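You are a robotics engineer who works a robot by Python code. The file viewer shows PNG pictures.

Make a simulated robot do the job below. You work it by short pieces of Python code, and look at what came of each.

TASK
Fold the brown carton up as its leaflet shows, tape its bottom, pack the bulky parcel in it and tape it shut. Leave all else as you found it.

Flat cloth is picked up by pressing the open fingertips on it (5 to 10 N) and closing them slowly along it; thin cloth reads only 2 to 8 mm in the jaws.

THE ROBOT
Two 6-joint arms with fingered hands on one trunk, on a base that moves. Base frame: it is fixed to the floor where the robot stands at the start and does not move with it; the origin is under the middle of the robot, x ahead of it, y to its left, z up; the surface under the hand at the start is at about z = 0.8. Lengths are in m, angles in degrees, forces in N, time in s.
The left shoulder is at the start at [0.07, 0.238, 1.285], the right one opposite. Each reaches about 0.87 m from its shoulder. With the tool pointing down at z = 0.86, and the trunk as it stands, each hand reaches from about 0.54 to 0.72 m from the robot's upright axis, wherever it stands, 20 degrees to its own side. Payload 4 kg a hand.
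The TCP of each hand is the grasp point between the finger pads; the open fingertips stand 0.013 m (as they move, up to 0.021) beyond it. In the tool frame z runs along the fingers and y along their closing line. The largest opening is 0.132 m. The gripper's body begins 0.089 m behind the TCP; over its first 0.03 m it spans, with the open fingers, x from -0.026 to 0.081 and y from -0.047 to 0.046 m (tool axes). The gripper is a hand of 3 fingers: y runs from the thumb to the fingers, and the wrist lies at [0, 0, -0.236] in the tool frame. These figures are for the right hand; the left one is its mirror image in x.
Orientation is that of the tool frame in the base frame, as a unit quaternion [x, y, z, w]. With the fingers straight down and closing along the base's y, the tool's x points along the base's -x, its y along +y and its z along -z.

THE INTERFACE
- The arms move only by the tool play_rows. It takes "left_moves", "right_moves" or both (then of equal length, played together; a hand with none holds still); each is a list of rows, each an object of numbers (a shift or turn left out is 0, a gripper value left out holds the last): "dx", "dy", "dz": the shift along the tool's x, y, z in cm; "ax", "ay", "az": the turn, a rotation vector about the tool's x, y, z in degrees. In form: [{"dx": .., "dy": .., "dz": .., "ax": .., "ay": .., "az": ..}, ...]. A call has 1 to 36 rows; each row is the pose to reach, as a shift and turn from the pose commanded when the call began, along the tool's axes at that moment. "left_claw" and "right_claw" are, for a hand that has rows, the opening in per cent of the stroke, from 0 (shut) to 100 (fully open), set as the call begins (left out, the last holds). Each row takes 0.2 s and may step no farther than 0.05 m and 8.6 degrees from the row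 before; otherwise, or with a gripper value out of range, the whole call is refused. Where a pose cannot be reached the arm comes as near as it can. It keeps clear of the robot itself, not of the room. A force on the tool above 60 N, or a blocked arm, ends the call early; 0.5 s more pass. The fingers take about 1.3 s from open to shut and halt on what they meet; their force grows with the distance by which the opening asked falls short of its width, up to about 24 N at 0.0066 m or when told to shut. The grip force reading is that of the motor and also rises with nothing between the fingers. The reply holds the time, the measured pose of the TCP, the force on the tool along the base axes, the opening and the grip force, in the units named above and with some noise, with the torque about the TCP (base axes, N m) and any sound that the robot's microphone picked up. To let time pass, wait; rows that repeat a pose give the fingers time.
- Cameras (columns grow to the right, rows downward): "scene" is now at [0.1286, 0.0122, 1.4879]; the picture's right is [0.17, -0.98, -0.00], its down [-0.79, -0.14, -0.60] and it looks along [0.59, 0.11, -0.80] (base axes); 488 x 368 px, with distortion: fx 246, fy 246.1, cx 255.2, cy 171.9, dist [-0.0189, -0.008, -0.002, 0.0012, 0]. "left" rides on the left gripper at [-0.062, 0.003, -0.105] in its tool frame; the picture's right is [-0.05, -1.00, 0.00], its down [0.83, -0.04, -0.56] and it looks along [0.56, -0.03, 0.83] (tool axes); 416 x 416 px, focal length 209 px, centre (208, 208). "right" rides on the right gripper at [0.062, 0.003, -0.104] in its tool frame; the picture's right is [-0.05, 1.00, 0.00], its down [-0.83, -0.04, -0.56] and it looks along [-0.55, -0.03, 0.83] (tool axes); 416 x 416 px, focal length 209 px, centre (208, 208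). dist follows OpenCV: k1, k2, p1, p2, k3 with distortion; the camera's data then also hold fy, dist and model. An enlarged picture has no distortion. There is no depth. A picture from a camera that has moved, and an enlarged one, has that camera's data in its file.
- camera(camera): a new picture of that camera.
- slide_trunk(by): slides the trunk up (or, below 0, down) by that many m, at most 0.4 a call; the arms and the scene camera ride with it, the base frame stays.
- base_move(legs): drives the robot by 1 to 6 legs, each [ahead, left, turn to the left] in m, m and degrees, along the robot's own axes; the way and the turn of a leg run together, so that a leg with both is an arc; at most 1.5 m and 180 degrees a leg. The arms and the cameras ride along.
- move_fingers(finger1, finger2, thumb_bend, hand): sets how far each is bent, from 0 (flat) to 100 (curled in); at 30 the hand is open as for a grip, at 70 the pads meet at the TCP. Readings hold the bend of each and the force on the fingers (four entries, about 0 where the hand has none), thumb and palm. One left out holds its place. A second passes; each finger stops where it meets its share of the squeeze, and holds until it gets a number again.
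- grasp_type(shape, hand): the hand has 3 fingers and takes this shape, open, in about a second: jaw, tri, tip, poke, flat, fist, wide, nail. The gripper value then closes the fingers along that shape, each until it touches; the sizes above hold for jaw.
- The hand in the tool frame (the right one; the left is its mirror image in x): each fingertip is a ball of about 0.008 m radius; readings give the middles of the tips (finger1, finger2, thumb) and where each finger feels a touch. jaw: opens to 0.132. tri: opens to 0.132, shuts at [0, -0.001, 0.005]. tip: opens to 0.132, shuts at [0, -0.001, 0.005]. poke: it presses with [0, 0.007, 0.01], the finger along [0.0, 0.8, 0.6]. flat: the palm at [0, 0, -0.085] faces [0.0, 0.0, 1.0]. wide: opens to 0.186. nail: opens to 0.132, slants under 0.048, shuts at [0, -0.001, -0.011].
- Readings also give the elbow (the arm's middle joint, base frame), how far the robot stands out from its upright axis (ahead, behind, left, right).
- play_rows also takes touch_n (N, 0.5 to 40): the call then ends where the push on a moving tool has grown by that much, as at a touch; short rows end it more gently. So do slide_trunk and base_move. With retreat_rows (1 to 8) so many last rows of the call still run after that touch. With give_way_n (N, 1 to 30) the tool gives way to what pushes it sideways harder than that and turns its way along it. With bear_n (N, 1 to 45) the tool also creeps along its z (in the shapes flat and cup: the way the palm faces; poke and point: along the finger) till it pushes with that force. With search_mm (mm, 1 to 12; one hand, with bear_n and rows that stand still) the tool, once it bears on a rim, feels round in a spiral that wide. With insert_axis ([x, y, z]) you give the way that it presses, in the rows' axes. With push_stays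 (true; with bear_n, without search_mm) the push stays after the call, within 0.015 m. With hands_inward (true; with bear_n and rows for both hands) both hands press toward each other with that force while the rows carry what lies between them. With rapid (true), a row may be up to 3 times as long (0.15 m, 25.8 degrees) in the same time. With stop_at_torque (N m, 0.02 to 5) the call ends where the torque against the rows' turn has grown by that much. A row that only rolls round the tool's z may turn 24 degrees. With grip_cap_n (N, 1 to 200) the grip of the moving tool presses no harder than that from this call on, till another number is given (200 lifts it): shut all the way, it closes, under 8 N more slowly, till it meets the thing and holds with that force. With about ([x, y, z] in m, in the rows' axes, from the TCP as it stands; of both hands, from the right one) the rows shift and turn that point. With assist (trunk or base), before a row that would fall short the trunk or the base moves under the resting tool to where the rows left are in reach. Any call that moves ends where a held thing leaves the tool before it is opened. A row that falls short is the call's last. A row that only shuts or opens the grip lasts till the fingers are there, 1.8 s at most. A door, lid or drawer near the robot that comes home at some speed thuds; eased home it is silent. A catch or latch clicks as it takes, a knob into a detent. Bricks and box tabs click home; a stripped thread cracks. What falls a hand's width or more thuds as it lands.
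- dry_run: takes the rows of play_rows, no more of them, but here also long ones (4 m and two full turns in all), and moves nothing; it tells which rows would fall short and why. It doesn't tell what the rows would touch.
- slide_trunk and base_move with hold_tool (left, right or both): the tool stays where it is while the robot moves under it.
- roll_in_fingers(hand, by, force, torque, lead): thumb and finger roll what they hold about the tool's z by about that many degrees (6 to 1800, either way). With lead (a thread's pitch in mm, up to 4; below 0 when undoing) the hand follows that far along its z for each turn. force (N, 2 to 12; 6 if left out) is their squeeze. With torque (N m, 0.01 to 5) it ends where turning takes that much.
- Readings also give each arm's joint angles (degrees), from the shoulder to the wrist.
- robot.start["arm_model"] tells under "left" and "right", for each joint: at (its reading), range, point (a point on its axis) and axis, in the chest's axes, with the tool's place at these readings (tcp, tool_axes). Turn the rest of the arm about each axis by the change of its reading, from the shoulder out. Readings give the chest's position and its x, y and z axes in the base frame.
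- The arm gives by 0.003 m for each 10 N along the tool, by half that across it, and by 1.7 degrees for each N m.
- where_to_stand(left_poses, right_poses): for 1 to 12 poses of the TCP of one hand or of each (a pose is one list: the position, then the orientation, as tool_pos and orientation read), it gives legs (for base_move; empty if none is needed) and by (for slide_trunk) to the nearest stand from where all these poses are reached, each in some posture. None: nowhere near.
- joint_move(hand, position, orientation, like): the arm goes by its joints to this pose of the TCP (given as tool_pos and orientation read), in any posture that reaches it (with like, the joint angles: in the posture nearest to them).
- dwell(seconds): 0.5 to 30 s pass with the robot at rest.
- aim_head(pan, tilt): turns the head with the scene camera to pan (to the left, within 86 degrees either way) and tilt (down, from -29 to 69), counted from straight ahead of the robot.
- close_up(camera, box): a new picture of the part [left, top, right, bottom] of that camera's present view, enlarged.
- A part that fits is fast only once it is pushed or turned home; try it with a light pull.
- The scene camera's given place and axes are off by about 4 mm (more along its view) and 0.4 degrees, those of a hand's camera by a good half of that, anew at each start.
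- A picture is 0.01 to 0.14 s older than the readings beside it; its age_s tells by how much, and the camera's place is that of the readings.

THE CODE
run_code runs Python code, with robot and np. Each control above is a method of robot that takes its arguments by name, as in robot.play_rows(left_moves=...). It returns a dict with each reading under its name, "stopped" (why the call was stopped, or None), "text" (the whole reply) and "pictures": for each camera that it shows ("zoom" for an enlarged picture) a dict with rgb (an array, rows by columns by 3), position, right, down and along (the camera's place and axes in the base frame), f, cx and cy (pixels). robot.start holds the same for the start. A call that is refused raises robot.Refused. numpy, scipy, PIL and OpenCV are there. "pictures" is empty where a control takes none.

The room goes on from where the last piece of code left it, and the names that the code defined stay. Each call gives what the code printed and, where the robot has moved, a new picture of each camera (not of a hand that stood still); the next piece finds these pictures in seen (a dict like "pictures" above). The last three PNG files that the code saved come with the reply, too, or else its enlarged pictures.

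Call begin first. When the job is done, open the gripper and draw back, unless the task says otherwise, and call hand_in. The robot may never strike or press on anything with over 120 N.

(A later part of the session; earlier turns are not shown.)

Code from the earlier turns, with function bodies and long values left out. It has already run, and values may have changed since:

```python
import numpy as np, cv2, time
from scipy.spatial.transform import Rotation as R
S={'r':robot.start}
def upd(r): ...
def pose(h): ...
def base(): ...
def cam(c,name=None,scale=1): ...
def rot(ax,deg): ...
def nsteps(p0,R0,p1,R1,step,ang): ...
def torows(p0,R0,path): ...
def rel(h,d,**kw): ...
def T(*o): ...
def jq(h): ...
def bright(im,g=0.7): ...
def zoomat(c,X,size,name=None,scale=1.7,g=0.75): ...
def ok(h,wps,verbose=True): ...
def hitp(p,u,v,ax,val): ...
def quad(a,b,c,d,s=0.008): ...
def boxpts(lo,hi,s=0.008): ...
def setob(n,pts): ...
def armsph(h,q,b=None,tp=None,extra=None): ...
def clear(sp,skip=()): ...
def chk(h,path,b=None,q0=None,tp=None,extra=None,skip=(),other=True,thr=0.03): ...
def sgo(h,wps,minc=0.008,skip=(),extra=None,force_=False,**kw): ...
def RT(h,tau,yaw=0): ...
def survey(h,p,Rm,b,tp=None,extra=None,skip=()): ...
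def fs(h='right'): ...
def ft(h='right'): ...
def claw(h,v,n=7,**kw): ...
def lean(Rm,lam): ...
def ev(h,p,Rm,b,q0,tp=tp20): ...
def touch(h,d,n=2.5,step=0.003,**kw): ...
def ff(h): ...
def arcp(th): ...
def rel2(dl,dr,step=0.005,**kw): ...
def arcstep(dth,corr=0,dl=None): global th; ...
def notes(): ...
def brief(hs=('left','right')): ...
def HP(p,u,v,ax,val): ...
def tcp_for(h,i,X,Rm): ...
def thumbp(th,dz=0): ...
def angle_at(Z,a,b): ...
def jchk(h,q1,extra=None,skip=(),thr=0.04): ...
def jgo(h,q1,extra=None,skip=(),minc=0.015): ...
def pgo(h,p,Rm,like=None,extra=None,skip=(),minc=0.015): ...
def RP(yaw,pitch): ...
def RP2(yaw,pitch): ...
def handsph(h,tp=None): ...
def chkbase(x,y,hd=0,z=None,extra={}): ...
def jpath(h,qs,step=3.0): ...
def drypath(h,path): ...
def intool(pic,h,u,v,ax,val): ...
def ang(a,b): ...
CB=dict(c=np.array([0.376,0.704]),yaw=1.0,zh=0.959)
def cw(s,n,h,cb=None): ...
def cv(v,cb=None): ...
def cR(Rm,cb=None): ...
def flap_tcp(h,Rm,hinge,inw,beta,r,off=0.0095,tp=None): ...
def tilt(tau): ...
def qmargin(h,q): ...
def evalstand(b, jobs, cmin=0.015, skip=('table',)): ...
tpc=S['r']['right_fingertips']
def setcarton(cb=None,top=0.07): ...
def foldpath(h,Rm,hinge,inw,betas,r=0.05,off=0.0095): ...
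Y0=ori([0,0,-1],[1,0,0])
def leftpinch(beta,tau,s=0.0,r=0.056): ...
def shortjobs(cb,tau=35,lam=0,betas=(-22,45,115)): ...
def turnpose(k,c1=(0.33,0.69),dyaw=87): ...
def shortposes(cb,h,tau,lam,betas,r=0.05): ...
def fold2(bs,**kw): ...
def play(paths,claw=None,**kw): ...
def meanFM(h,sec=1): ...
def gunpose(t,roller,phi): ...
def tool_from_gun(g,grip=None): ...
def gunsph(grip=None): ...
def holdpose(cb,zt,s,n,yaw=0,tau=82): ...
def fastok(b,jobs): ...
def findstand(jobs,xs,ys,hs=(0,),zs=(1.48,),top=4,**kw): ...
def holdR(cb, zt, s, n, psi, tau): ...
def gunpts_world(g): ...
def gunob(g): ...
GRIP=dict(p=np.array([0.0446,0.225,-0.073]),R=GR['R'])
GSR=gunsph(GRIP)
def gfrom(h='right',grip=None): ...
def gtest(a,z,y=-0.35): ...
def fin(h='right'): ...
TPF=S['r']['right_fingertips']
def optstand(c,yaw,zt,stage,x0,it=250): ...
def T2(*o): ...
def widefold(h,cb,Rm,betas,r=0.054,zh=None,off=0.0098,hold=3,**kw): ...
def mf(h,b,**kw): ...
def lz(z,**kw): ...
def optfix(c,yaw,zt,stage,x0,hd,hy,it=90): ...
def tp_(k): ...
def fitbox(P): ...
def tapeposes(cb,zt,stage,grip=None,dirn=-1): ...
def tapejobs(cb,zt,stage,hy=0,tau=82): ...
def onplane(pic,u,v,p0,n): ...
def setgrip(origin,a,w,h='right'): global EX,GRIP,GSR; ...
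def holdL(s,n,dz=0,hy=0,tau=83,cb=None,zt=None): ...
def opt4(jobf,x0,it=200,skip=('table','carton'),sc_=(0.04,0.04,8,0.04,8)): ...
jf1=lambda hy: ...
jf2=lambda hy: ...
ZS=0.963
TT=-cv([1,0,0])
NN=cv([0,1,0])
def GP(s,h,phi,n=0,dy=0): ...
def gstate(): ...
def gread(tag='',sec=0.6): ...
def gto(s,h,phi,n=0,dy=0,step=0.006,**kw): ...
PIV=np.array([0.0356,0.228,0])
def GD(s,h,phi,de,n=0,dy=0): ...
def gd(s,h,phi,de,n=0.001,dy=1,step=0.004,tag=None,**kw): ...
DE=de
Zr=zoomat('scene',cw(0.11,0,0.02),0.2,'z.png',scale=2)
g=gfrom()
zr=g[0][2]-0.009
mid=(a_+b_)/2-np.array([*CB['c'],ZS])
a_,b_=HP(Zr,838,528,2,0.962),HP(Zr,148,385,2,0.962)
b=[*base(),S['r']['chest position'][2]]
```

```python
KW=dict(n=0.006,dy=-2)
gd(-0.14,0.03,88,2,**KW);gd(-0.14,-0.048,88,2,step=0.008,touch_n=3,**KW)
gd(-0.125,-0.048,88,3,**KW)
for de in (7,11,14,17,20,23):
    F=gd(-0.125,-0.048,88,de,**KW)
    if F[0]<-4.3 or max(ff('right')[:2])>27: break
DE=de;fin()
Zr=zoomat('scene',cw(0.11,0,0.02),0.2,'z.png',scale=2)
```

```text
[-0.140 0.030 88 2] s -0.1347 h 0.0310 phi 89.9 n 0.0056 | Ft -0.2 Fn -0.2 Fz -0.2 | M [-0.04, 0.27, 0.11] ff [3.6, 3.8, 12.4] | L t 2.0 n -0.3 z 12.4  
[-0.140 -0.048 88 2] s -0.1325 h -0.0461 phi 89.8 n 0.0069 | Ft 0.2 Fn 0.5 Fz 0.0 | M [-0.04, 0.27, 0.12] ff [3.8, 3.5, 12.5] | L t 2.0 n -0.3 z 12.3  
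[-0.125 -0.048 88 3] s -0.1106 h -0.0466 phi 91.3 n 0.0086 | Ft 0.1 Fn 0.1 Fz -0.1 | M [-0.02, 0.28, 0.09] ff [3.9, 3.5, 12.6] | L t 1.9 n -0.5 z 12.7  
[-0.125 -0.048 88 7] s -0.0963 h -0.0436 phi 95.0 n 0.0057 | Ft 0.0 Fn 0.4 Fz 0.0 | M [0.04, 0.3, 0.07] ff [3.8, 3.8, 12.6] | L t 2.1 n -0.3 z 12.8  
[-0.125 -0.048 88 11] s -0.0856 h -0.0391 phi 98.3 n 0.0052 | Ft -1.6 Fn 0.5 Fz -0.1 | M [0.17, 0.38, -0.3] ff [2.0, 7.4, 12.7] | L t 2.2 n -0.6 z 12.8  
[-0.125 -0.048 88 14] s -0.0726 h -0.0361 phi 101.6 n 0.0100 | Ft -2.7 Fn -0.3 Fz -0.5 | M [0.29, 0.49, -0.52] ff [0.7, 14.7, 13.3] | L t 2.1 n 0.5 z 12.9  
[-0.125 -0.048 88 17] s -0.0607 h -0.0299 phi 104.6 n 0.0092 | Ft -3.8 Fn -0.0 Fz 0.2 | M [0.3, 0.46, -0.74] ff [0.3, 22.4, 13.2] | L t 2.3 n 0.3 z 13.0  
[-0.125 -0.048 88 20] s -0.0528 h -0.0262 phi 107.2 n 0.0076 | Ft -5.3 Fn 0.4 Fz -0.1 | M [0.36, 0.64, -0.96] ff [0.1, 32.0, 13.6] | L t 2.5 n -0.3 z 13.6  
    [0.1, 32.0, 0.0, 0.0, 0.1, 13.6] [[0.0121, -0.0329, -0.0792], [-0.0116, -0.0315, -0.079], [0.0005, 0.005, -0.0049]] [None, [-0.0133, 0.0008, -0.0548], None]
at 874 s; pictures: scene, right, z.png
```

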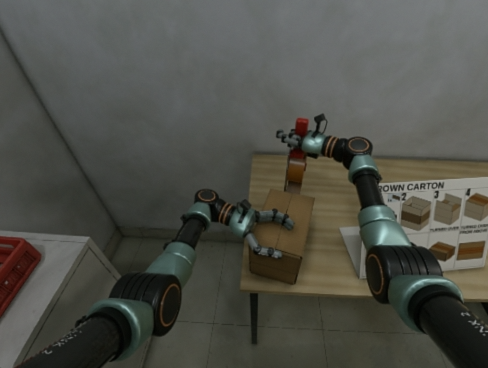

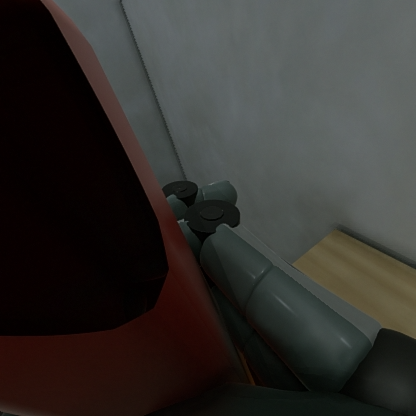

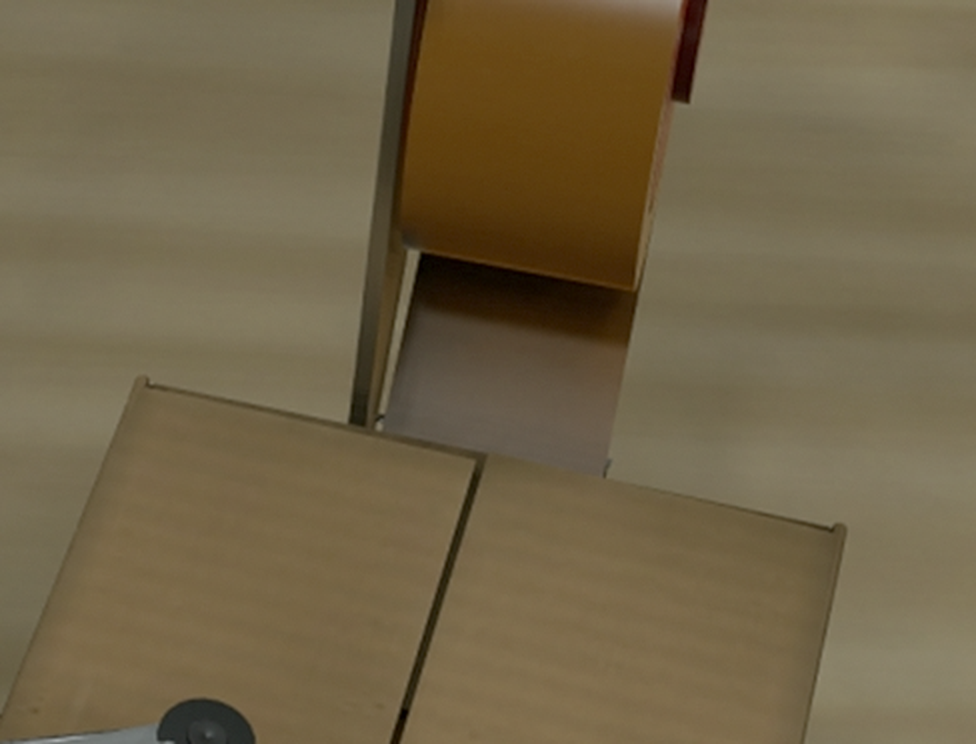

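```python
gread('wait',1.5)
for h_ in (-0.044,-0.039,-0.033,-0.027): F=gd(-0.125,h_,88,DE,**KW)
Zr=zoomat('scene',cw(0.11,0,0.02),0.2,'z.png',scale=2)
```

```text
wait s -0.0526 h -0.0260 phi 107.3 n 0.0074 | Ft -5.1 Fn 0.6 Fz -0.2 | M [0.39, 0.65, -0.99] ff [0.0, 32.0, 13.5] | L t 2.9 n 0.0 z 13.3  
  >> None ['heard: rip']
[-0.125 -0.044 88 20] s -0.0492 h -0.0227 phi 107.8 n 0.0097 | Ft -5.5 Fn 0.1 Fz -0.9 | M [0.47, 0.6, -1.15] ff [0.1, 34.4, 13.9] | L t 2.8 n 0.4 z 13.5  
  >> None ['heard: rip']
[-0.125 -0.039 88 20] s -0.0489 h -0.0158 phi 107.8 n 0.0079 | Ft -5.5 Fn 0.2 Fz -0.4 | M [0.42, 0.58, -1.12] ff [0.0, 35.2, 13.7] | L t 3.1 n 0.2 z 13.5  
[-0.125 -0.033 88 20] s -0.0488 h -0.0092 phi 108.0 n 0.0088 | Ft -5.0 Fn -0.3 Fz -0.5 | M [0.41, 0.63, -1.15] ff [0.0, 35.0, 13.8] | L t 3.1 n -0.0 z 13.4  
[-0.125 -0.027 88 20] s -0.0472 h -0.0039 phi 108.1 n 0.0065 | Ft -5.9 Fn 0.4 Fz -0.5 | M [0.43, 0.64, -1.18] ff [0.0, 36.7, 13.9] | L t 2.8 n -0.0 z 13.5
at 882 s; pictures: scene, right, z.png
```

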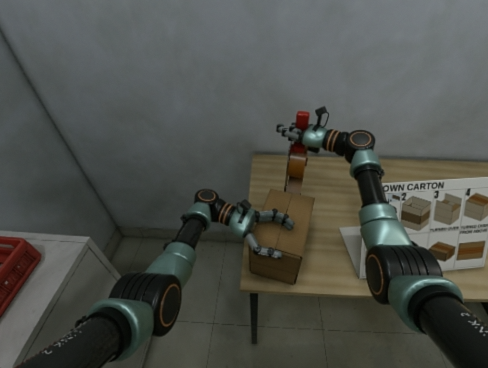

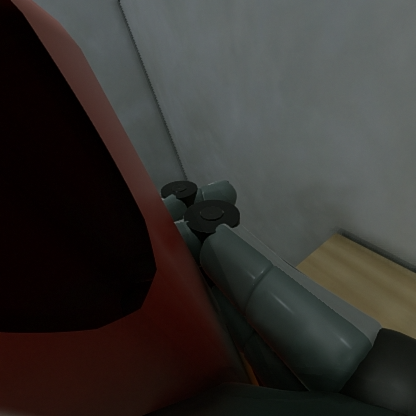

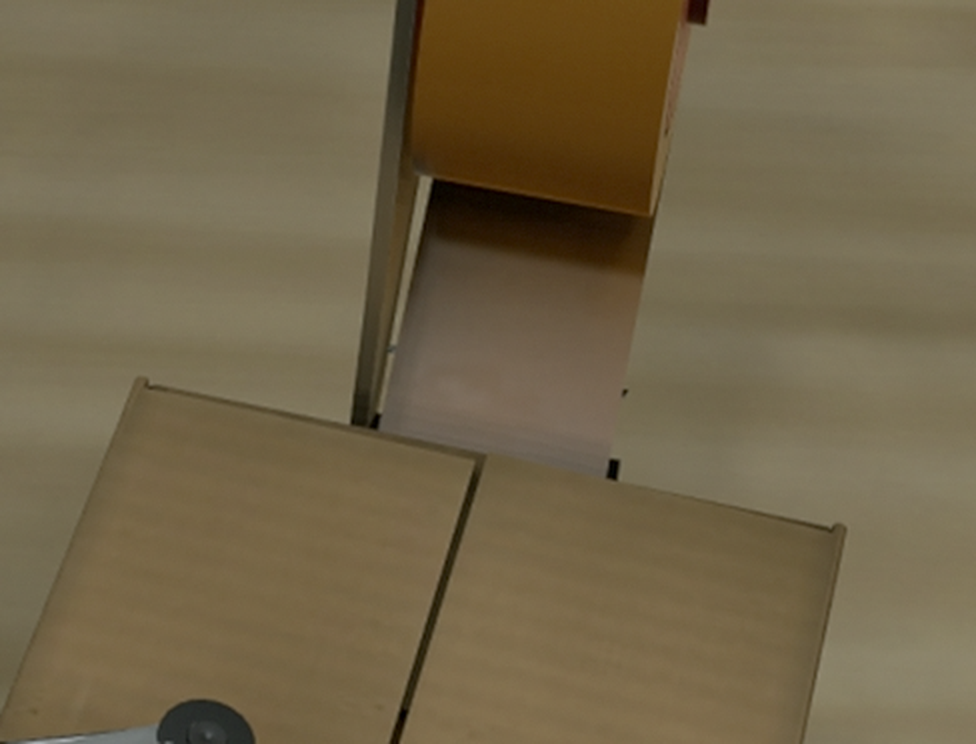

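```python
for h_,de in ((-0.021,19.5),(-0.015,19.5),(-0.010,19.5),(-0.005,19),(-0.001,18.5),(0.002,18),(0.005,17.5)):
    F=gd(-0.125,h_,88,de,**KW)
    if F[2]>6 or F[0]>-2: break
Zr=zoomat('scene',cw(0.1,0,0.02),0.2,'z.png',scale=2)
```

```text
[-0.125 -0.021 88 20] s -0.0496 h 0.0038 phi 108.1 n 0.0086 | Ft -4.9 Fn 0.1 Fz -0.5 | M [0.34, 0.55, -0.99] ff [0.0, 32.4, 13.8] | L t 3.5 n -0.2 z 13.3  
  >> None ['heard: rip']
[-0.125 -0.015 88 20] s -0.0500 h 0.0053 phi 107.4 n 0.0098 | Ft -4.4 Fn 0.6 Fz -0.3 | M [0.38, 0.53, -0.92] ff [0.1, 31.2, 13.9] | L t 3.3 n 0.2 z 13.3  
[-0.125 -0.010 88 20] s -0.0490 h 0.0121 phi 107.3 n 0.0092 | Ft -4.1 Fn 0.3 Fz -0.7 | M [0.38, 0.6, -0.89] ff [0.0, 31.2, 14.1] | L t 3.2 n -0.3 z 13.3  
[-0.125 -0.005 88 19] s -0.0515 h 0.0187 phi 107.5 n 0.0098 | Ft -4.2 Fn 0.3 Fz -0.0 | M [0.33, 0.54, -0.8] ff [0.1, 28.8, 14.1] | L t 2.5 n 0.4 z 13.4  
[-0.125 -0.001 88 18] s -0.0524 h 0.0218 phi 106.9 n 0.0073 | Ft -3.5 Fn 0.5 Fz 0.3 | M [0.27, 0.49, -0.63] ff [0.1, 27.3, 14.0] | L t 2.8 n -0.4 z 13.2  
[-0.125 0.002 88 18] s -0.0547 h 0.0216 phi 106.3 n 0.0088 | Ft -2.6 Fn 0.2 Fz 0.8 | M [0.22, 0.4, -0.52] ff [0.0, 23.2, 13.9] | L t 2.6 n -0.3 z 13.0  
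[-0.125 0.005 88 18] s -0.0543 h 0.0252 phi 105.9 n 0.0054 | Ft -2.1 Fn 0.3 Fz 1.7 | M [0.17, 0.26, -0.31] ff [0.1, 19.6, 13.9] | L t 2.0 n -0.4 z 13.1
at 891 s; pictures: scene, right, z.png
```

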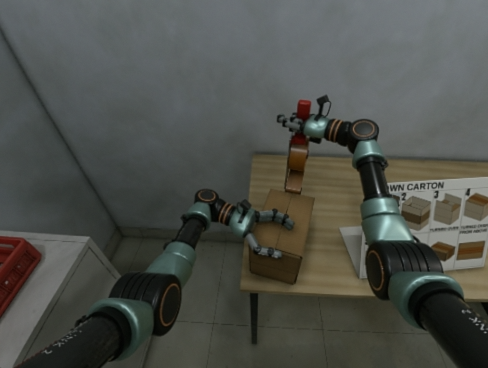

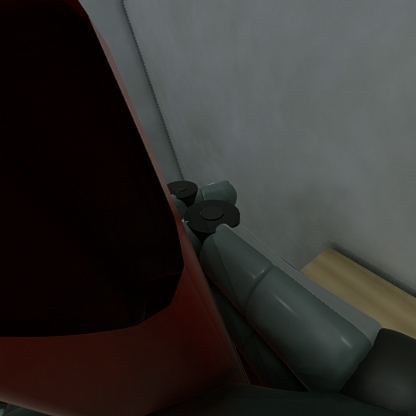

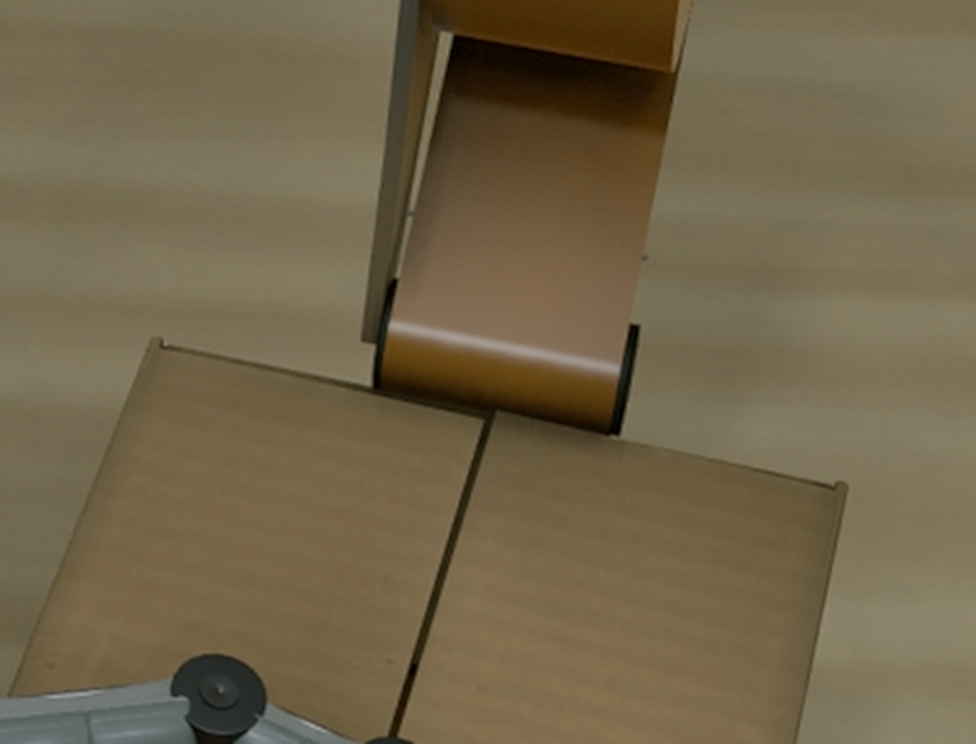

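```python
ST=dict(s=-0.125,h=0.005,phi=88.,de=17.5,n=0.006,dy=-2.)
def spose(st_): return tool_from_gun(GD(st_['s'],st_['h'],st_['phi'],st_['de'],st_['n'],st_['dy']))
def gstep(sec=0.5,step=0.004,quiet=False,**d):
    global ST
    new=dict(ST)
    for k,v in d.items(): new[k]+=v
    p0,R0=spose(ST);p1,R1=spose(new);n=max(nsteps(p0,R0,p1,R1,step,1.5),1)
    path=[spose({k:ST[k]+(new[k]-ST[k])*i/n for k in ST}) for i in range(1,n+1)]
    r=upd(robot.play_rows(right_moves=torows(p0,R0,path)));ST=new
    nt=notes();bad=r['stopped'] or any('reach' in x for x in nt)
    tag='[%.3f %.4f %.0f %.1f]%s'%(ST['s'],ST['h'],ST['phi'],ST['de'],' '+';'.join(nt) if nt else '')
    F=gread(tag,sec)
    if bad: raise RuntimeError(str(r['stopped'])+str(nt))
    return F
for k in range(8):
    Fm=np.hypot(F[0],F[2]);dh=0.0012 if F[0]<-2.5 else float(np.clip((F[2]-5.5)*0.0003,-0.0012,0.0015))
    F=gstep(s=0.004,h=dh)
Zr=zoomat('scene',cw(0.09,0,0.02),0.2,'z.png',scale=2)
```

```text
[-0.121 0.0039 88 17.5] heard: rip s -0.0517 h 0.0244 phi 105.6 n 0.0075 | Ft -2.6 Fn 0.5 Fz 4.5 | M [0.15, 0.17, -0.36] ff [0.0, 22.4, 13.9] | L t 1.9 n -0.3 z 12.5  
[-0.117 0.0050 88 17.5] s -0.0499 h 0.0259 phi 105.4 n 0.0067 | Ft -3.1 Fn 0.5 Fz 3.7 | M [0.19, 0.26, -0.5] ff [0.0, 24.2, 14.2] | L t 2.1 n -0.5 z 12.6  
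[-0.113 0.0062 88 17.5] s -0.0477 h 0.0263 phi 105.0 n 0.0060 | Ft -3.6 Fn 0.4 Fz 3.0 | M [0.24, 0.31, -0.64] ff [0.0, 26.9, 14.3] | L t 2.2 n -0.6 z 12.5  
[-0.109 0.0074 88 17.5] s -0.0439 h 0.0252 phi 104.8 n 0.0067 | Ft -4.3 Fn 0.2 Fz 2.5 | M [0.26, 0.37, -0.81] ff [0.0, 30.5, 14.7] | L t 1.8 n -0.7 z 12.6  
[-0.105 0.0086 88 17.5] s -0.0405 h 0.0275 phi 104.6 n 0.0055 | Ft -5.0 Fn 0.2 Fz 2.8 | M [0.36, 0.31, -0.94] ff [0.1, 32.9, 14.9] | L t 1.4 n -0.2 z 12.8  
[-0.101 0.0098 88 17.5] s -0.0371 h 0.0300 phi 104.5 n 0.0044 | Ft -5.6 Fn 0.8 Fz 5.5 | M [0.32, 0.15, -0.95] ff [0.0, 34.5, 14.9] | L t 1.7 n -0.1 z 12.8  
[-0.097 0.0110 88 17.5] s -0.0255 h 0.0318 phi 106.2 n 0.0092 | Ft 0.2 Fn 0.1 Fz 0.4 | M [0.07, 0.29, 0.01] ff [1.5, 7.8, 17.2] | L t 1.2 n -0.1 z 11.4  
[-0.093 0.0098 88 17.5] s -0.0214 h 0.0311 phi 106.2 n 0.0077 | Ft 0.3 Fn -0.1 Fz 0.1 | M [0.07, 0.32, 0.02] ff [1.6, 8.1, 17.8] | L t 1.7 n -0.5 z 12.4
at 903 s; pictures: scene, right, z.png
```

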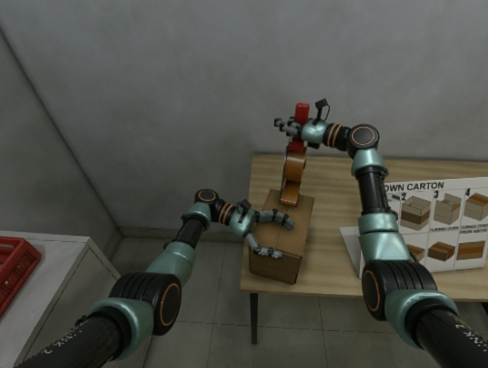

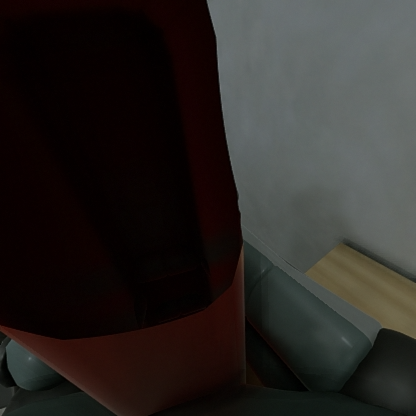

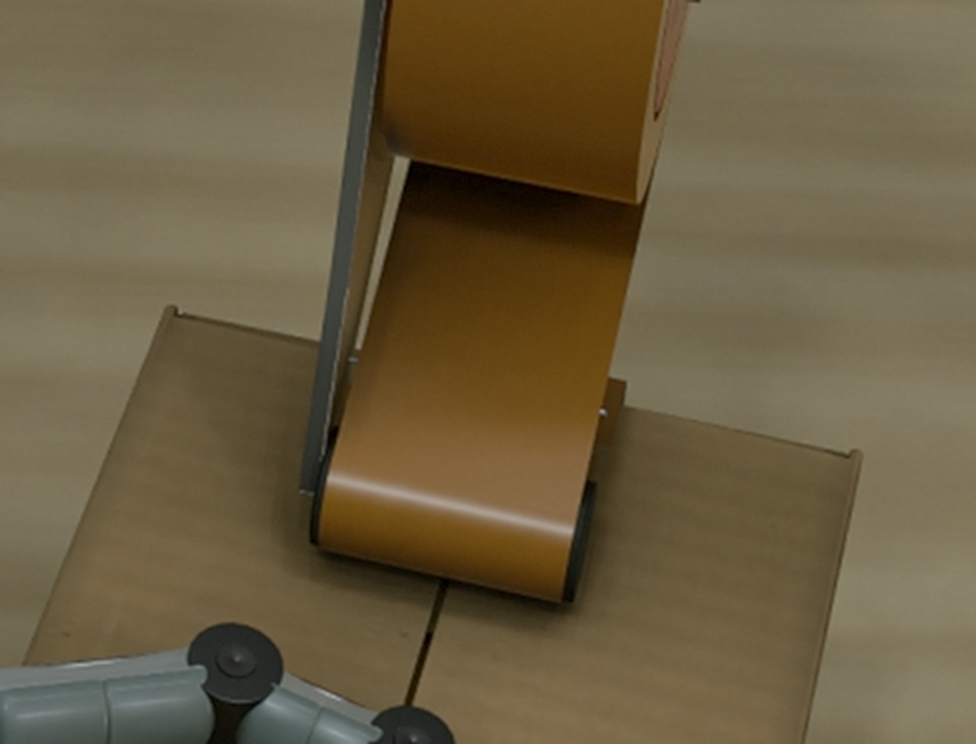

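```python
for k in range(10):
    F=gstep(h=-0.0015)
    if F[2]>5: break
Zr=zoomat('scene',cw(0.08,-0.01,0.01),0.14,'z.png',scale=2,g=0.6)
L1=cam('left','l.png',2);L1['scale']=2
```

```text
[-0.093 0.0083 88 17.5] s -0.0208 h 0.0299 phi 106.3 n 0.0090 | Ft -0.0 Fn 0.2 Fz -0.2 | M [0.01, 0.32, -0.05] ff [1.6, 8.0, 17.8] | L t 1.6 n -0.1 z 11.9  
[-0.093 0.0069 88 17.5] s -0.0200 h 0.0277 phi 106.3 n 0.0079 | Ft 0.2 Fn 0.0 Fz 0.7 | M [0.06, 0.27, 0.05] ff [1.7, 7.6, 17.7] | L t 1.7 n -0.8 z 12.3  
[-0.093 0.0054 88 17.5] s -0.0198 h 0.0273 phi 106.5 n 0.0069 | Ft -0.3 Fn 0.2 Fz 2.4 | M [0.02, 0.13, 0.12] ff [2.0, 7.0, 17.8] | L t 0.9 n 0.2 z 12.2  
[-0.093 0.0039 88 17.5] s -0.0199 h 0.0273 phi 106.7 n 0.0076 | Ft -0.6 Fn 0.1 Fz 4.2 | M [0.0, 0.03, 0.22] ff [2.0, 6.4, 17.8] | L t 1.1 n -0.5 z 12.3  
[-0.093 0.0024 88 17.5] heard: snap, rip s -0.0203 h 0.0264 phi 106.9 n 0.0065 | Ft -1.1 Fn 0.4 Fz 5.4 | M [0.03, -0.11, 0.27] ff [2.4, 5.8, 17.9] | L t 0.4 n 0.2 z 12.3
at 909 s; pictures: scene, right, z.png, l.png
```

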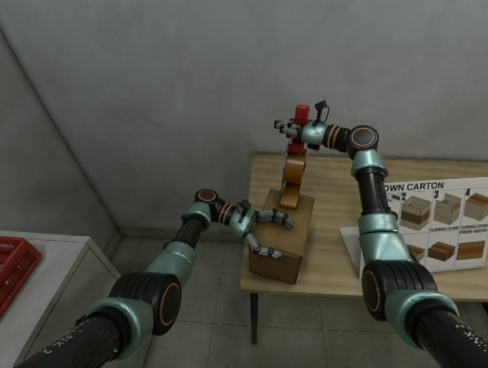

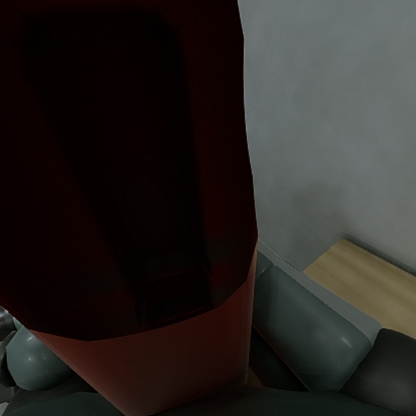

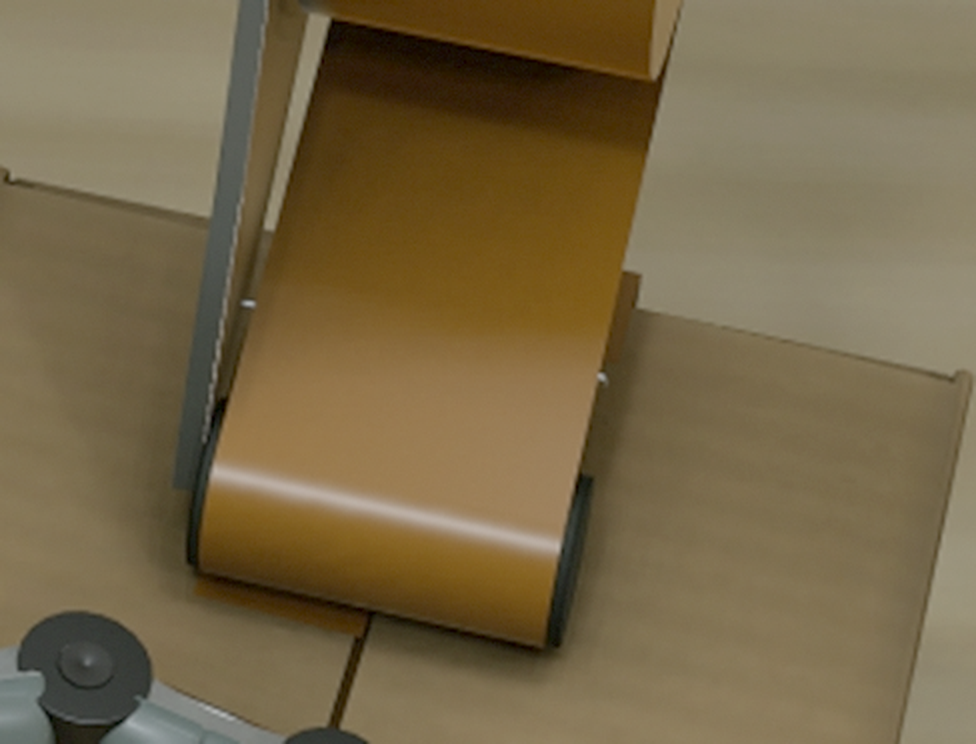

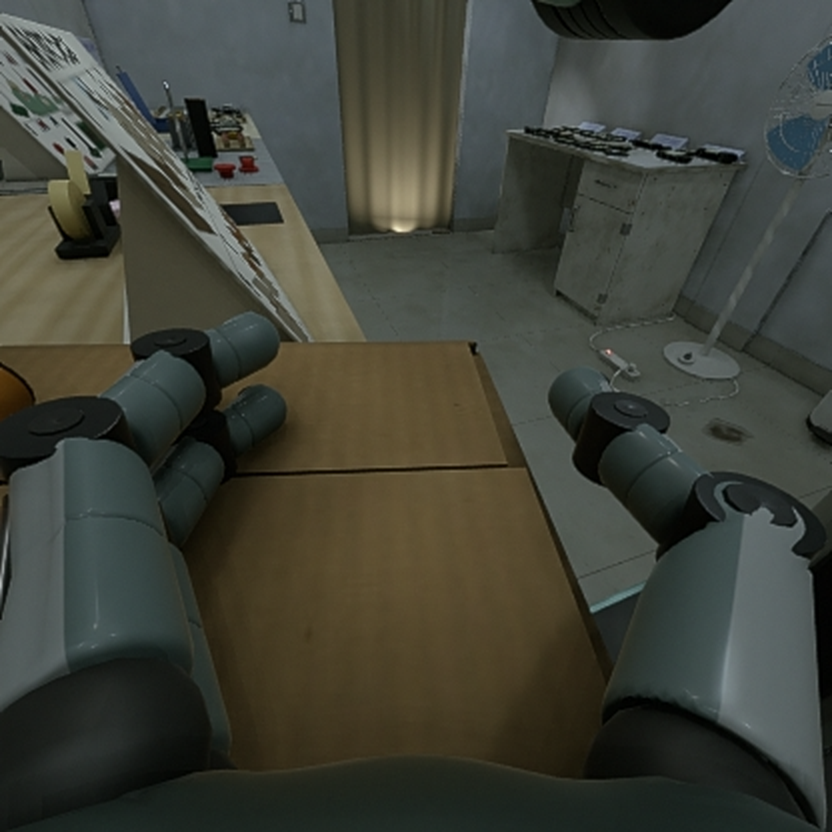

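```python
rel('left',[0,0,0.008],step=0.002);gread('left up 8')
rel('left',[0,0,0.025],step=0.005);gread('left up 33')
Zr=zoomat('scene',cw(0.02,0,0.01),0.3,'z.png',scale=2)
wv_=[holdL(-0.04,0.10,0.05,-4),(np.array([0.385,0.815,1.04]),rot([0,0,1],5)*tilt(-65)*Y0)]
sgo('left',wv_,skip=('carton',),claw=100,step=0.02);gread('view')
L1=cam('left','l.png',2);L1['scale']=2
```

```text
left up 8 s -0.0190 h 0.0256 phi 107.0 n 0.0065 | Ft -0.5 Fn -0.0 Fz 5.7 | M [0.09, -0.11, 0.28] ff [2.6, 5.6, 17.9] | L t 0.2 n -0.0 z 0.2  
left up 33 s -0.0189 h 0.0255 phi 107.0 n 0.0066 | Ft -0.9 Fn 0.3 Fz 5.5 | M [0.02, -0.13, 0.32] ff [2.6, 5.5, 18.1] | L t 0.1 n 0.0 z 0.0  
view s -0.0188 h 0.0252 phi 107.0 n 0.0063 | Ft -0.7 Fn -0.1 Fz 5.0 | M [0.09, -0.14, 0.28] ff [2.8, 5.5, 18.0] | L t 0.5 n -0.2 z -0.1
at 917 s; pictures: scene, left, z.png, l.png
```

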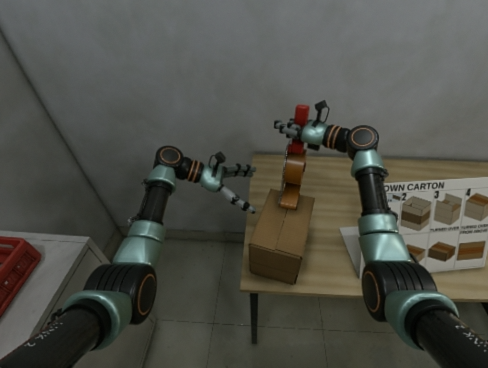

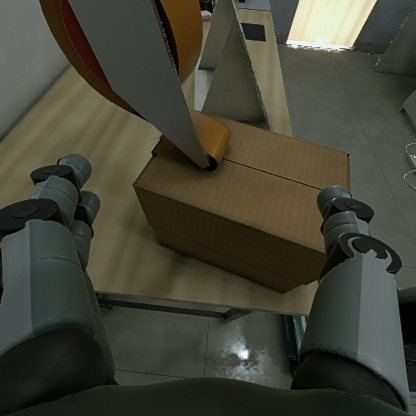

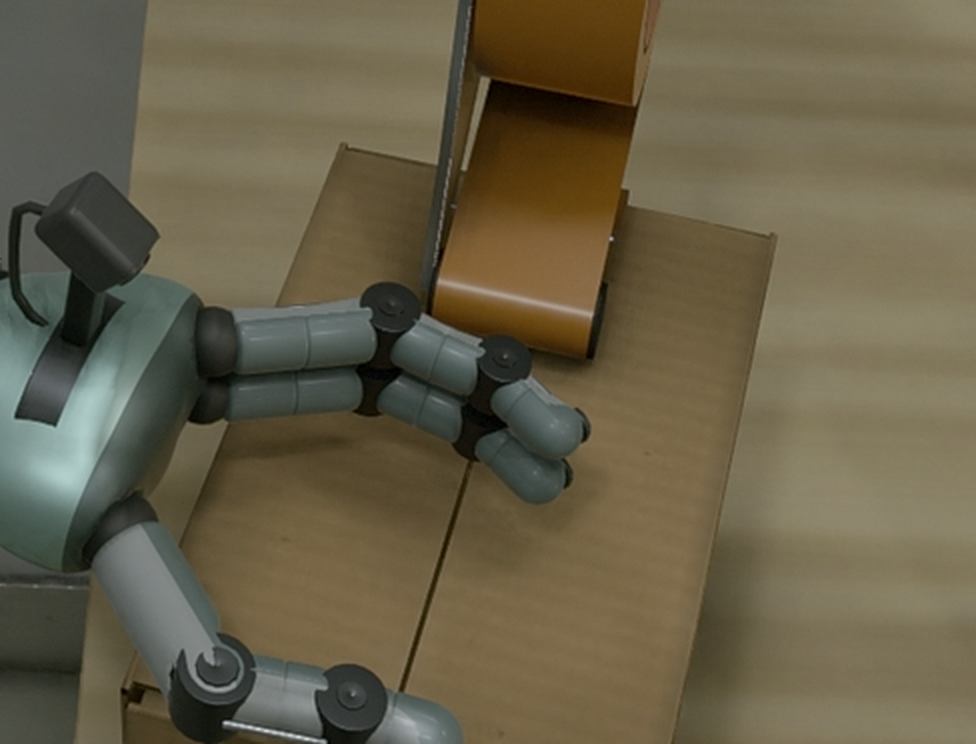

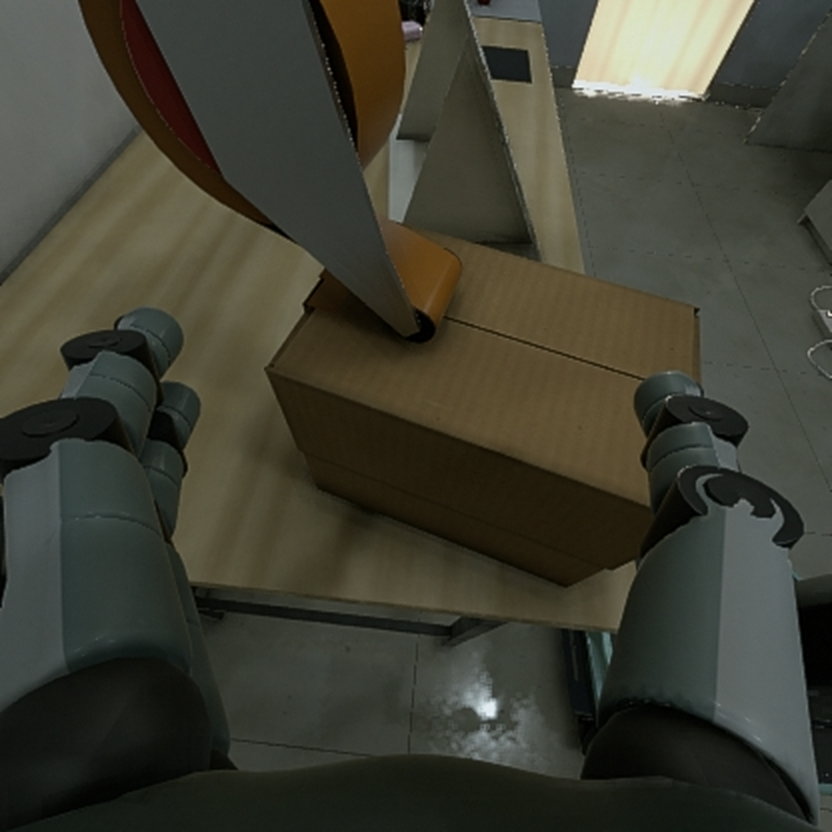

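```python
LZ=zoomat('left',cw(0.08,0.01,0.005),0.12,'lz.png',scale=2,g=0.5)
print(HP(L1,423,326,2,0.975),(HP(L1,423,326,2,0.975)-np.array([*CB['c'],ZS]))@TT)
```

```text
[0.389  0.7257 0.975 ] -0.03735952854486965
at 917 s; pictures: lz.png
```

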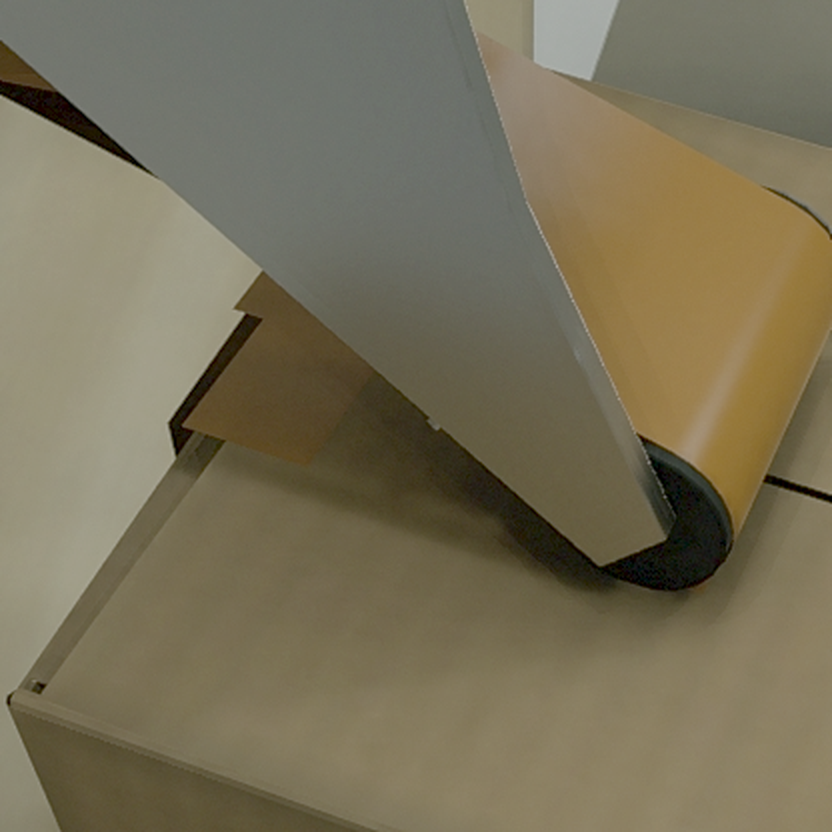

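```python
for dh in (0.003,0.004,0.008,0.015,0.02): F=gstep(h=dh)
Zr=zoomat('scene',cw(0.03,0,0.01),0.3,'z.png',scale=2)
LZ=zoomat('left',cw(0.06,0.0,0.005),0.18,'lz.png',scale=2,g=0.55)
```

```text
[-0.093 0.0054 88 17.5] s -0.0207 h 0.0269 phi 106.7 n 0.0078 | Ft 0.1 Fn -0.0 Fz 1.7 | M [0.03, 0.11, 0.14] ff [2.3, 6.2, 18.2] | L t -0.5 n 0.5 z -0.6  
[-0.093 0.0094 88 17.5] s -0.0202 h 0.0297 phi 106.5 n 0.0072 | Ft -0.6 Fn -0.0 Fz 0.2 | M [0.04, 0.32, -0.03] ff [2.0, 7.6, 18.2] | L t 0.0 n 0.4 z -0.3  
[-0.093 0.0174 88 17.5] s -0.0207 h 0.0374 phi 106.3 n 0.0082 | Ft 0.1 Fn -0.2 Fz -0.6 | M [0.04, 0.31, -0.01] ff [2.0, 7.5, 18.2] | L t -0.0 n 0.2 z -0.2  
[-0.093 0.0324 88 17.5] s -0.0207 h 0.0528 phi 106.3 n 0.0071 | Ft -0.4 Fn 0.1 Fz -0.1 | M [0.08, 0.3, 0.03] ff [1.9, 7.6, 18.3] | L t 0.1 n -0.3 z -0.1  
[-0.093 0.0524 88 17.5] s -0.0199 h 0.0731 phi 106.3 n 0.0079 | Ft -0.0 Fn 0.0 Fz 0.1 | M [0.05, 0.31, 0.02] ff [1.9, 7.5, 18.3] | L t 0.1 n -0.1 z 0.4
at 926 s; pictures: scene, right, z.png, lz.png
```

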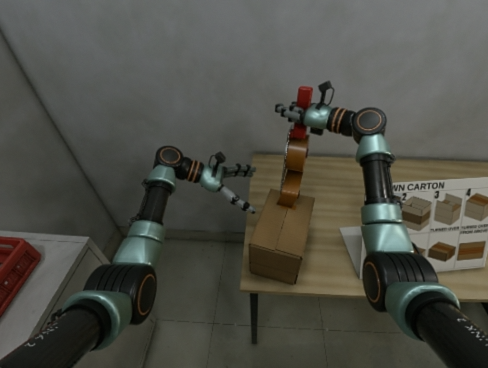

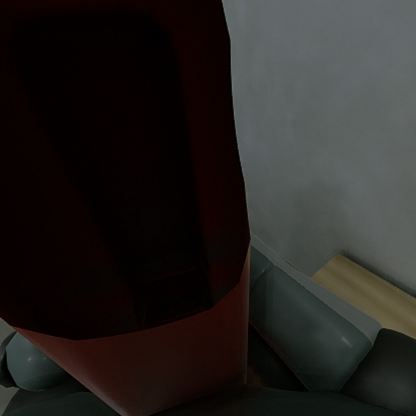

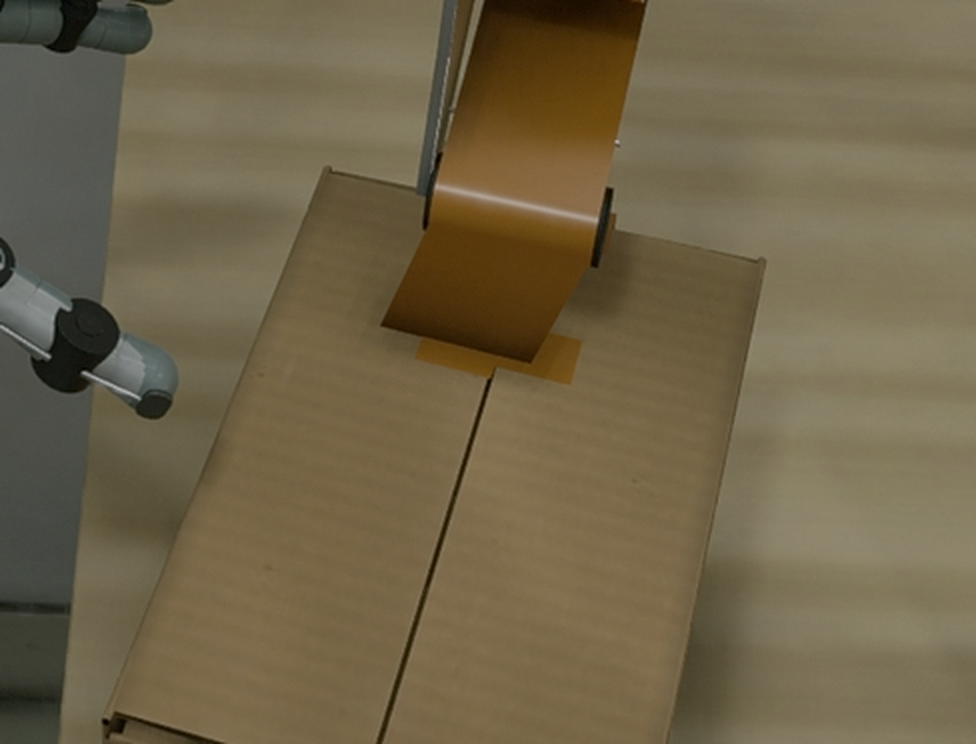

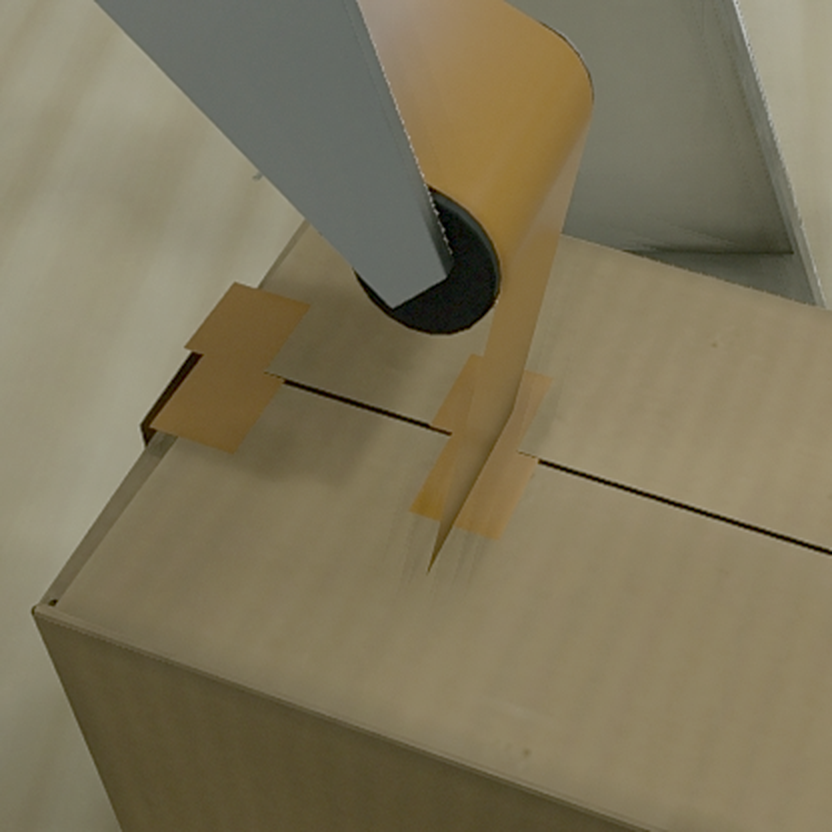

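```python
rl=T2((LZ,428,258),(Zr,430,192));print(rl)
C3=lambda X:(float((X-np.array([*CB['c'],ZS]))@TT),float(X[2]-ZS),float((X-np.array([*CB['c'],ZS]))@NN))
print('roller left face s,h,n',np.round(C3(rl[0]),4))
g=gfrom();pv=g[0]+g[1].apply(PIV);print('pivot',np.round(C3(pv),4))
d=np.array(C3(pv))-np.array(C3(rl[0]));print('psi',np.degrees(np.arctan2(d[1],d[0])),'L',np.hypot(d[0],d[1]),'nominal L',np.linalg.norm(PIV),'hand phi',gstate()[2])
print('patch',np.round(C3(HP(LZ,413,511,2,0.964)),4),np.round(C3(HP(LZ,499,540,2,0.964)),4),np.round(C3(HP(LZ,150,428,2,0.964)),4),np.round(C3(HP(LZ,235,453,2,0.964)),4))
def pressL(s,n,dz=0,tau=45,lam=30,cb=None,zt=None):
    cb=cb or CB;zt=ZS if zt is None else zt
    Rm=lean(tilt(-tau)*Y0,lam);X=cw(s,n,0,cb);X[2]=zt+0.008+dz
    T=Rm.apply(np.array(tpc));return X-T[np.argmin(T[:,2])],Rm
NEAR=[(0.05,0.012,30,12),(0.113,0.012,10,14),(0.125,0,-15,0),(0.125,-0.055,-20,0),(0.125,-0.055,25,-15)]
for tau in (30,50):
  jf3=lambda lam:[('right',[tool_from_gun(GD(*x)) for x in NEAR],[40,5,0,80,90,-75,-50],TPF,GSR),('left',[pressL(0.0,0.0,0,tau,40+2*lam)],[40,20,0,60,40,-60,0],tpc,None)]
  for x0 in ([-0.42,0.93,-10,1.2,0],[-0.42,0.8,0,1.25,0]): opt4(jf3,x0,skip=('carton',))
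```

```text
(array([0.4001, 0.7265, 1.0232]), [0.0006, 0.0006])
roller left face s,h,n [-0.0479  0.0602  0.0265]
pivot [-0.118   0.282   0.0048]
psi 107.53485292954915 L 0.23259208438236206 nominal L 0.2307625619549237 hand phi 106.26603120542224
patch [-0.0511  0.001   0.024 ] [-0.0329  0.001   0.0243] [-0.1088  0.001   0.0247] [-0.0899  0.001   0.0241]
score 5.3 [-0.456, 0.956, -11.814, 1.132, 4.802] [[[44, -3, 0, 84, 87, -73, -16], [24, -5, 0, 99, 94, -78, -53]], [[79, -21, 0, 17, 3, -42, 15], [79, -21, 0, 17, 3, -42, 15]]]
score -1.1 [-0.449, 0.884, -3.647, 1.274, 9.91] [[[24, -2, 0, 89, 90, -67, -31], [9, -5, 0, 94, 96, -74, -76]], [[65, -23, 0, 11, 14, -15, -10], [65, -23, 0, 11, 14, -15, -10]]]
score 15.3 [-0.369, 1.059, -21.102, 1.133, -8.321] [[[41, 1, 0, 89, 97, -80, -13], [22, 3, 0, 103, 107, -84, -51]], [[73, -14, 0, 29, 30, -61, 18], [73, -14, 0, 29, 30, -61, 18]]]
score 12.9 [-0.436, 0.992, -12.924, 1.07, 5.457] [[[49, 1, 0, 87, 90, -74, -7], [29, 1, 0, 104, 98, -77, -43]], [[78, -17, 0, 25, 33, -46, -8], [78, -17, 0, 25, 33, -46, -8]]]
at 926 s; pictures: none, as the robot has not moved
```

```python
PIV=np.array([0.0356,0.2298,0])
def rebase(de,n=None):
    global ST
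    p,Rm=pose('right');g=gfrom();pv=g[0]+g[1].apply([0.0356,0.228,0]);a=g[1].apply([0,1,0]);w=g[1].apply([0,0,1])
    dy=np.degrees(np.arctan2(-w[1],-w[0]))-90-CB['yaw'];t=rot([0,0,1],dy).apply(TT)
    ph=np.degrees(np.arctan2(a[2],a@t))-de;o=pv-gunpose(t,pv,ph)[1].apply(PIV);s,h,n_=C3(o)
    ST=dict(s=s,h=h,phi=ph,de=de,n=n_,dy=dy);print({k:round(v,4) for k,v in ST.items()})
rebase(7.7)
MID=[(-0.048,0.06,98,8),(-0.01,0.012,65,8),(0.03,0.012,45,10)]
jfm=lambda _:[('right',[tool_from_gun(GD(*x)) for x in MID],[50,5,0,60,90,-70,10],TPF,GSR)]
for b_ in ([-0.3,0.9,-5,1.3],[-0.26,0.92,-8,1.3],[-0.24,0.94,-12,1.28],[-0.28,0.94,-10,1.3]): print(b_,evalstand(b_,jfm(0),skip=('carton',)))
```

```text
{'s': -0.0485, 'h': 0.0601, 'phi': np.float64(98.5712), 'de': 7.7, 'n': 0.0075, 'dy': np.float64(-2.1712)}
[-0.3, 0.9, -5, 1.3] (np.float64(-99.01503397219736), None)
[-0.26, 0.92, -8, 1.3] (np.float64(15.801821590517244), [[[71, 4, 0, 29, 84, -74, 22], [29, 5, 0, 95, 86, -70, 12], [8, 4, 0, 116, 90, -68, -6]]])
[-0.24, 0.94, -12, 1.28] (np.float64(14.252461802271172), [[[73, 2, 0, 29, 84, -76, 24], [31, 2, 0, 96, 86, -74, 15], [10, 2, 0, 118, 89, -72, -2]]])
[-0.28, 0.94, -10, 1.3] (np.float64(-99.02241669242555), None)
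at 926 s; pictures: none, as the robot has not moved
```

```python
def regrip(roller,axis_yaw,de):
    # roller: measured centre; axis_yaw: heading of the roller's axis (to the left); de: present deflection
    g=gfrom();pv=g[0]+g[1].apply(PIV);l=pv-roller;L_=np.linalg.norm(l);l/=L_
    w=-np.array([np.cos(np.radians(axis_yaw)),np.sin(np.radians(axis_yaw)),0]);w-=(w@l)*l;w/=np.linalg.norm(w)
    a=rot(w,np.degrees(np.arctan2(PIV[0],PIV[1]))).apply(l);u=np.cross(a,w)
    Rg=R.from_matrix(np.stack([u,a,w],1));pv=roller+Rg.apply(PIV)
    R2=rot(w,-de)*Rg;setgrip(pv-R2.apply(PIV),R2.apply([0,1,0]),w);print(GRIP['p'].round(4),GRIP['R'].as_matrix().round(3).tolist())
PIV0=PIV.copy();PIV=np.array([0.0356,0.228,0]);old=GRIP
g=gfrom();print('check sign',gunpose(TT,[0,0,0],80)[1].apply([0,1,0]).round(3),(rot(np.cross([0,0,1],TT),-10)*gunpose(TT,[0,0,0],70)[1]).apply([0,1,0]).round(3))
regrip(rl[0]-cv([0,0.026,0]),77.5,7.7);rebase(7.7);print(old['p'].round(4),old['R'].as_matrix().round(3).tolist())
sgo('left',[(np.array([0.33,0.92,1.08]),lean(tilt(-55)*Y0,20))],skip=('carton',),step=0.02)
for b_ in ([-0.26,0.92,-8,1.3],[-0.26,0.9,-8,1.28]): print(b_,evalstand(b_,jfm(0),skip=('carton',)))
print(chkbase(-0.26,0.92,-8,1.3))
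```

```text
check sign [-0.168  0.045  0.985] [-0.168  0.045  0.985]
[ 0.0665  0.2314 -0.0718] [[-0.094, 0.941, 0.324], [0.996, 0.09, 0.027], [-0.004, 0.325, -0.946]]
{'s': -0.0478, 'h': 0.0602, 'phi': np.float64(98.6897), 'de': 7.7, 'n': 0.0017, 'dy': np.float64(2.5957)}
[ 0.0607  0.2277 -0.074 ] [[-0.093, 0.964, 0.248], [0.995, 0.096, 0.002], [-0.022, 0.247, -0.969]]
[-0.26, 0.92, -8, 1.3] (np.float64(13.32126546953544), [[[66, 4, 0, 40, 82, -70, 28], [27, 4, 0, 97, 86, -65, 13], [6, 3, 0, 117, 91, -64, -8]]])
[-0.26, 0.9, -8, 1.28] (np.float64(5.290886148382394), [[[66, 2, 0, 43, 79, -69, 32], [28, 0, 0, 99, 81, -66, 17], [7, -3, 0, 119, 84, -67, -4]]])
{}
at 928 s; pictures: scene, left
```

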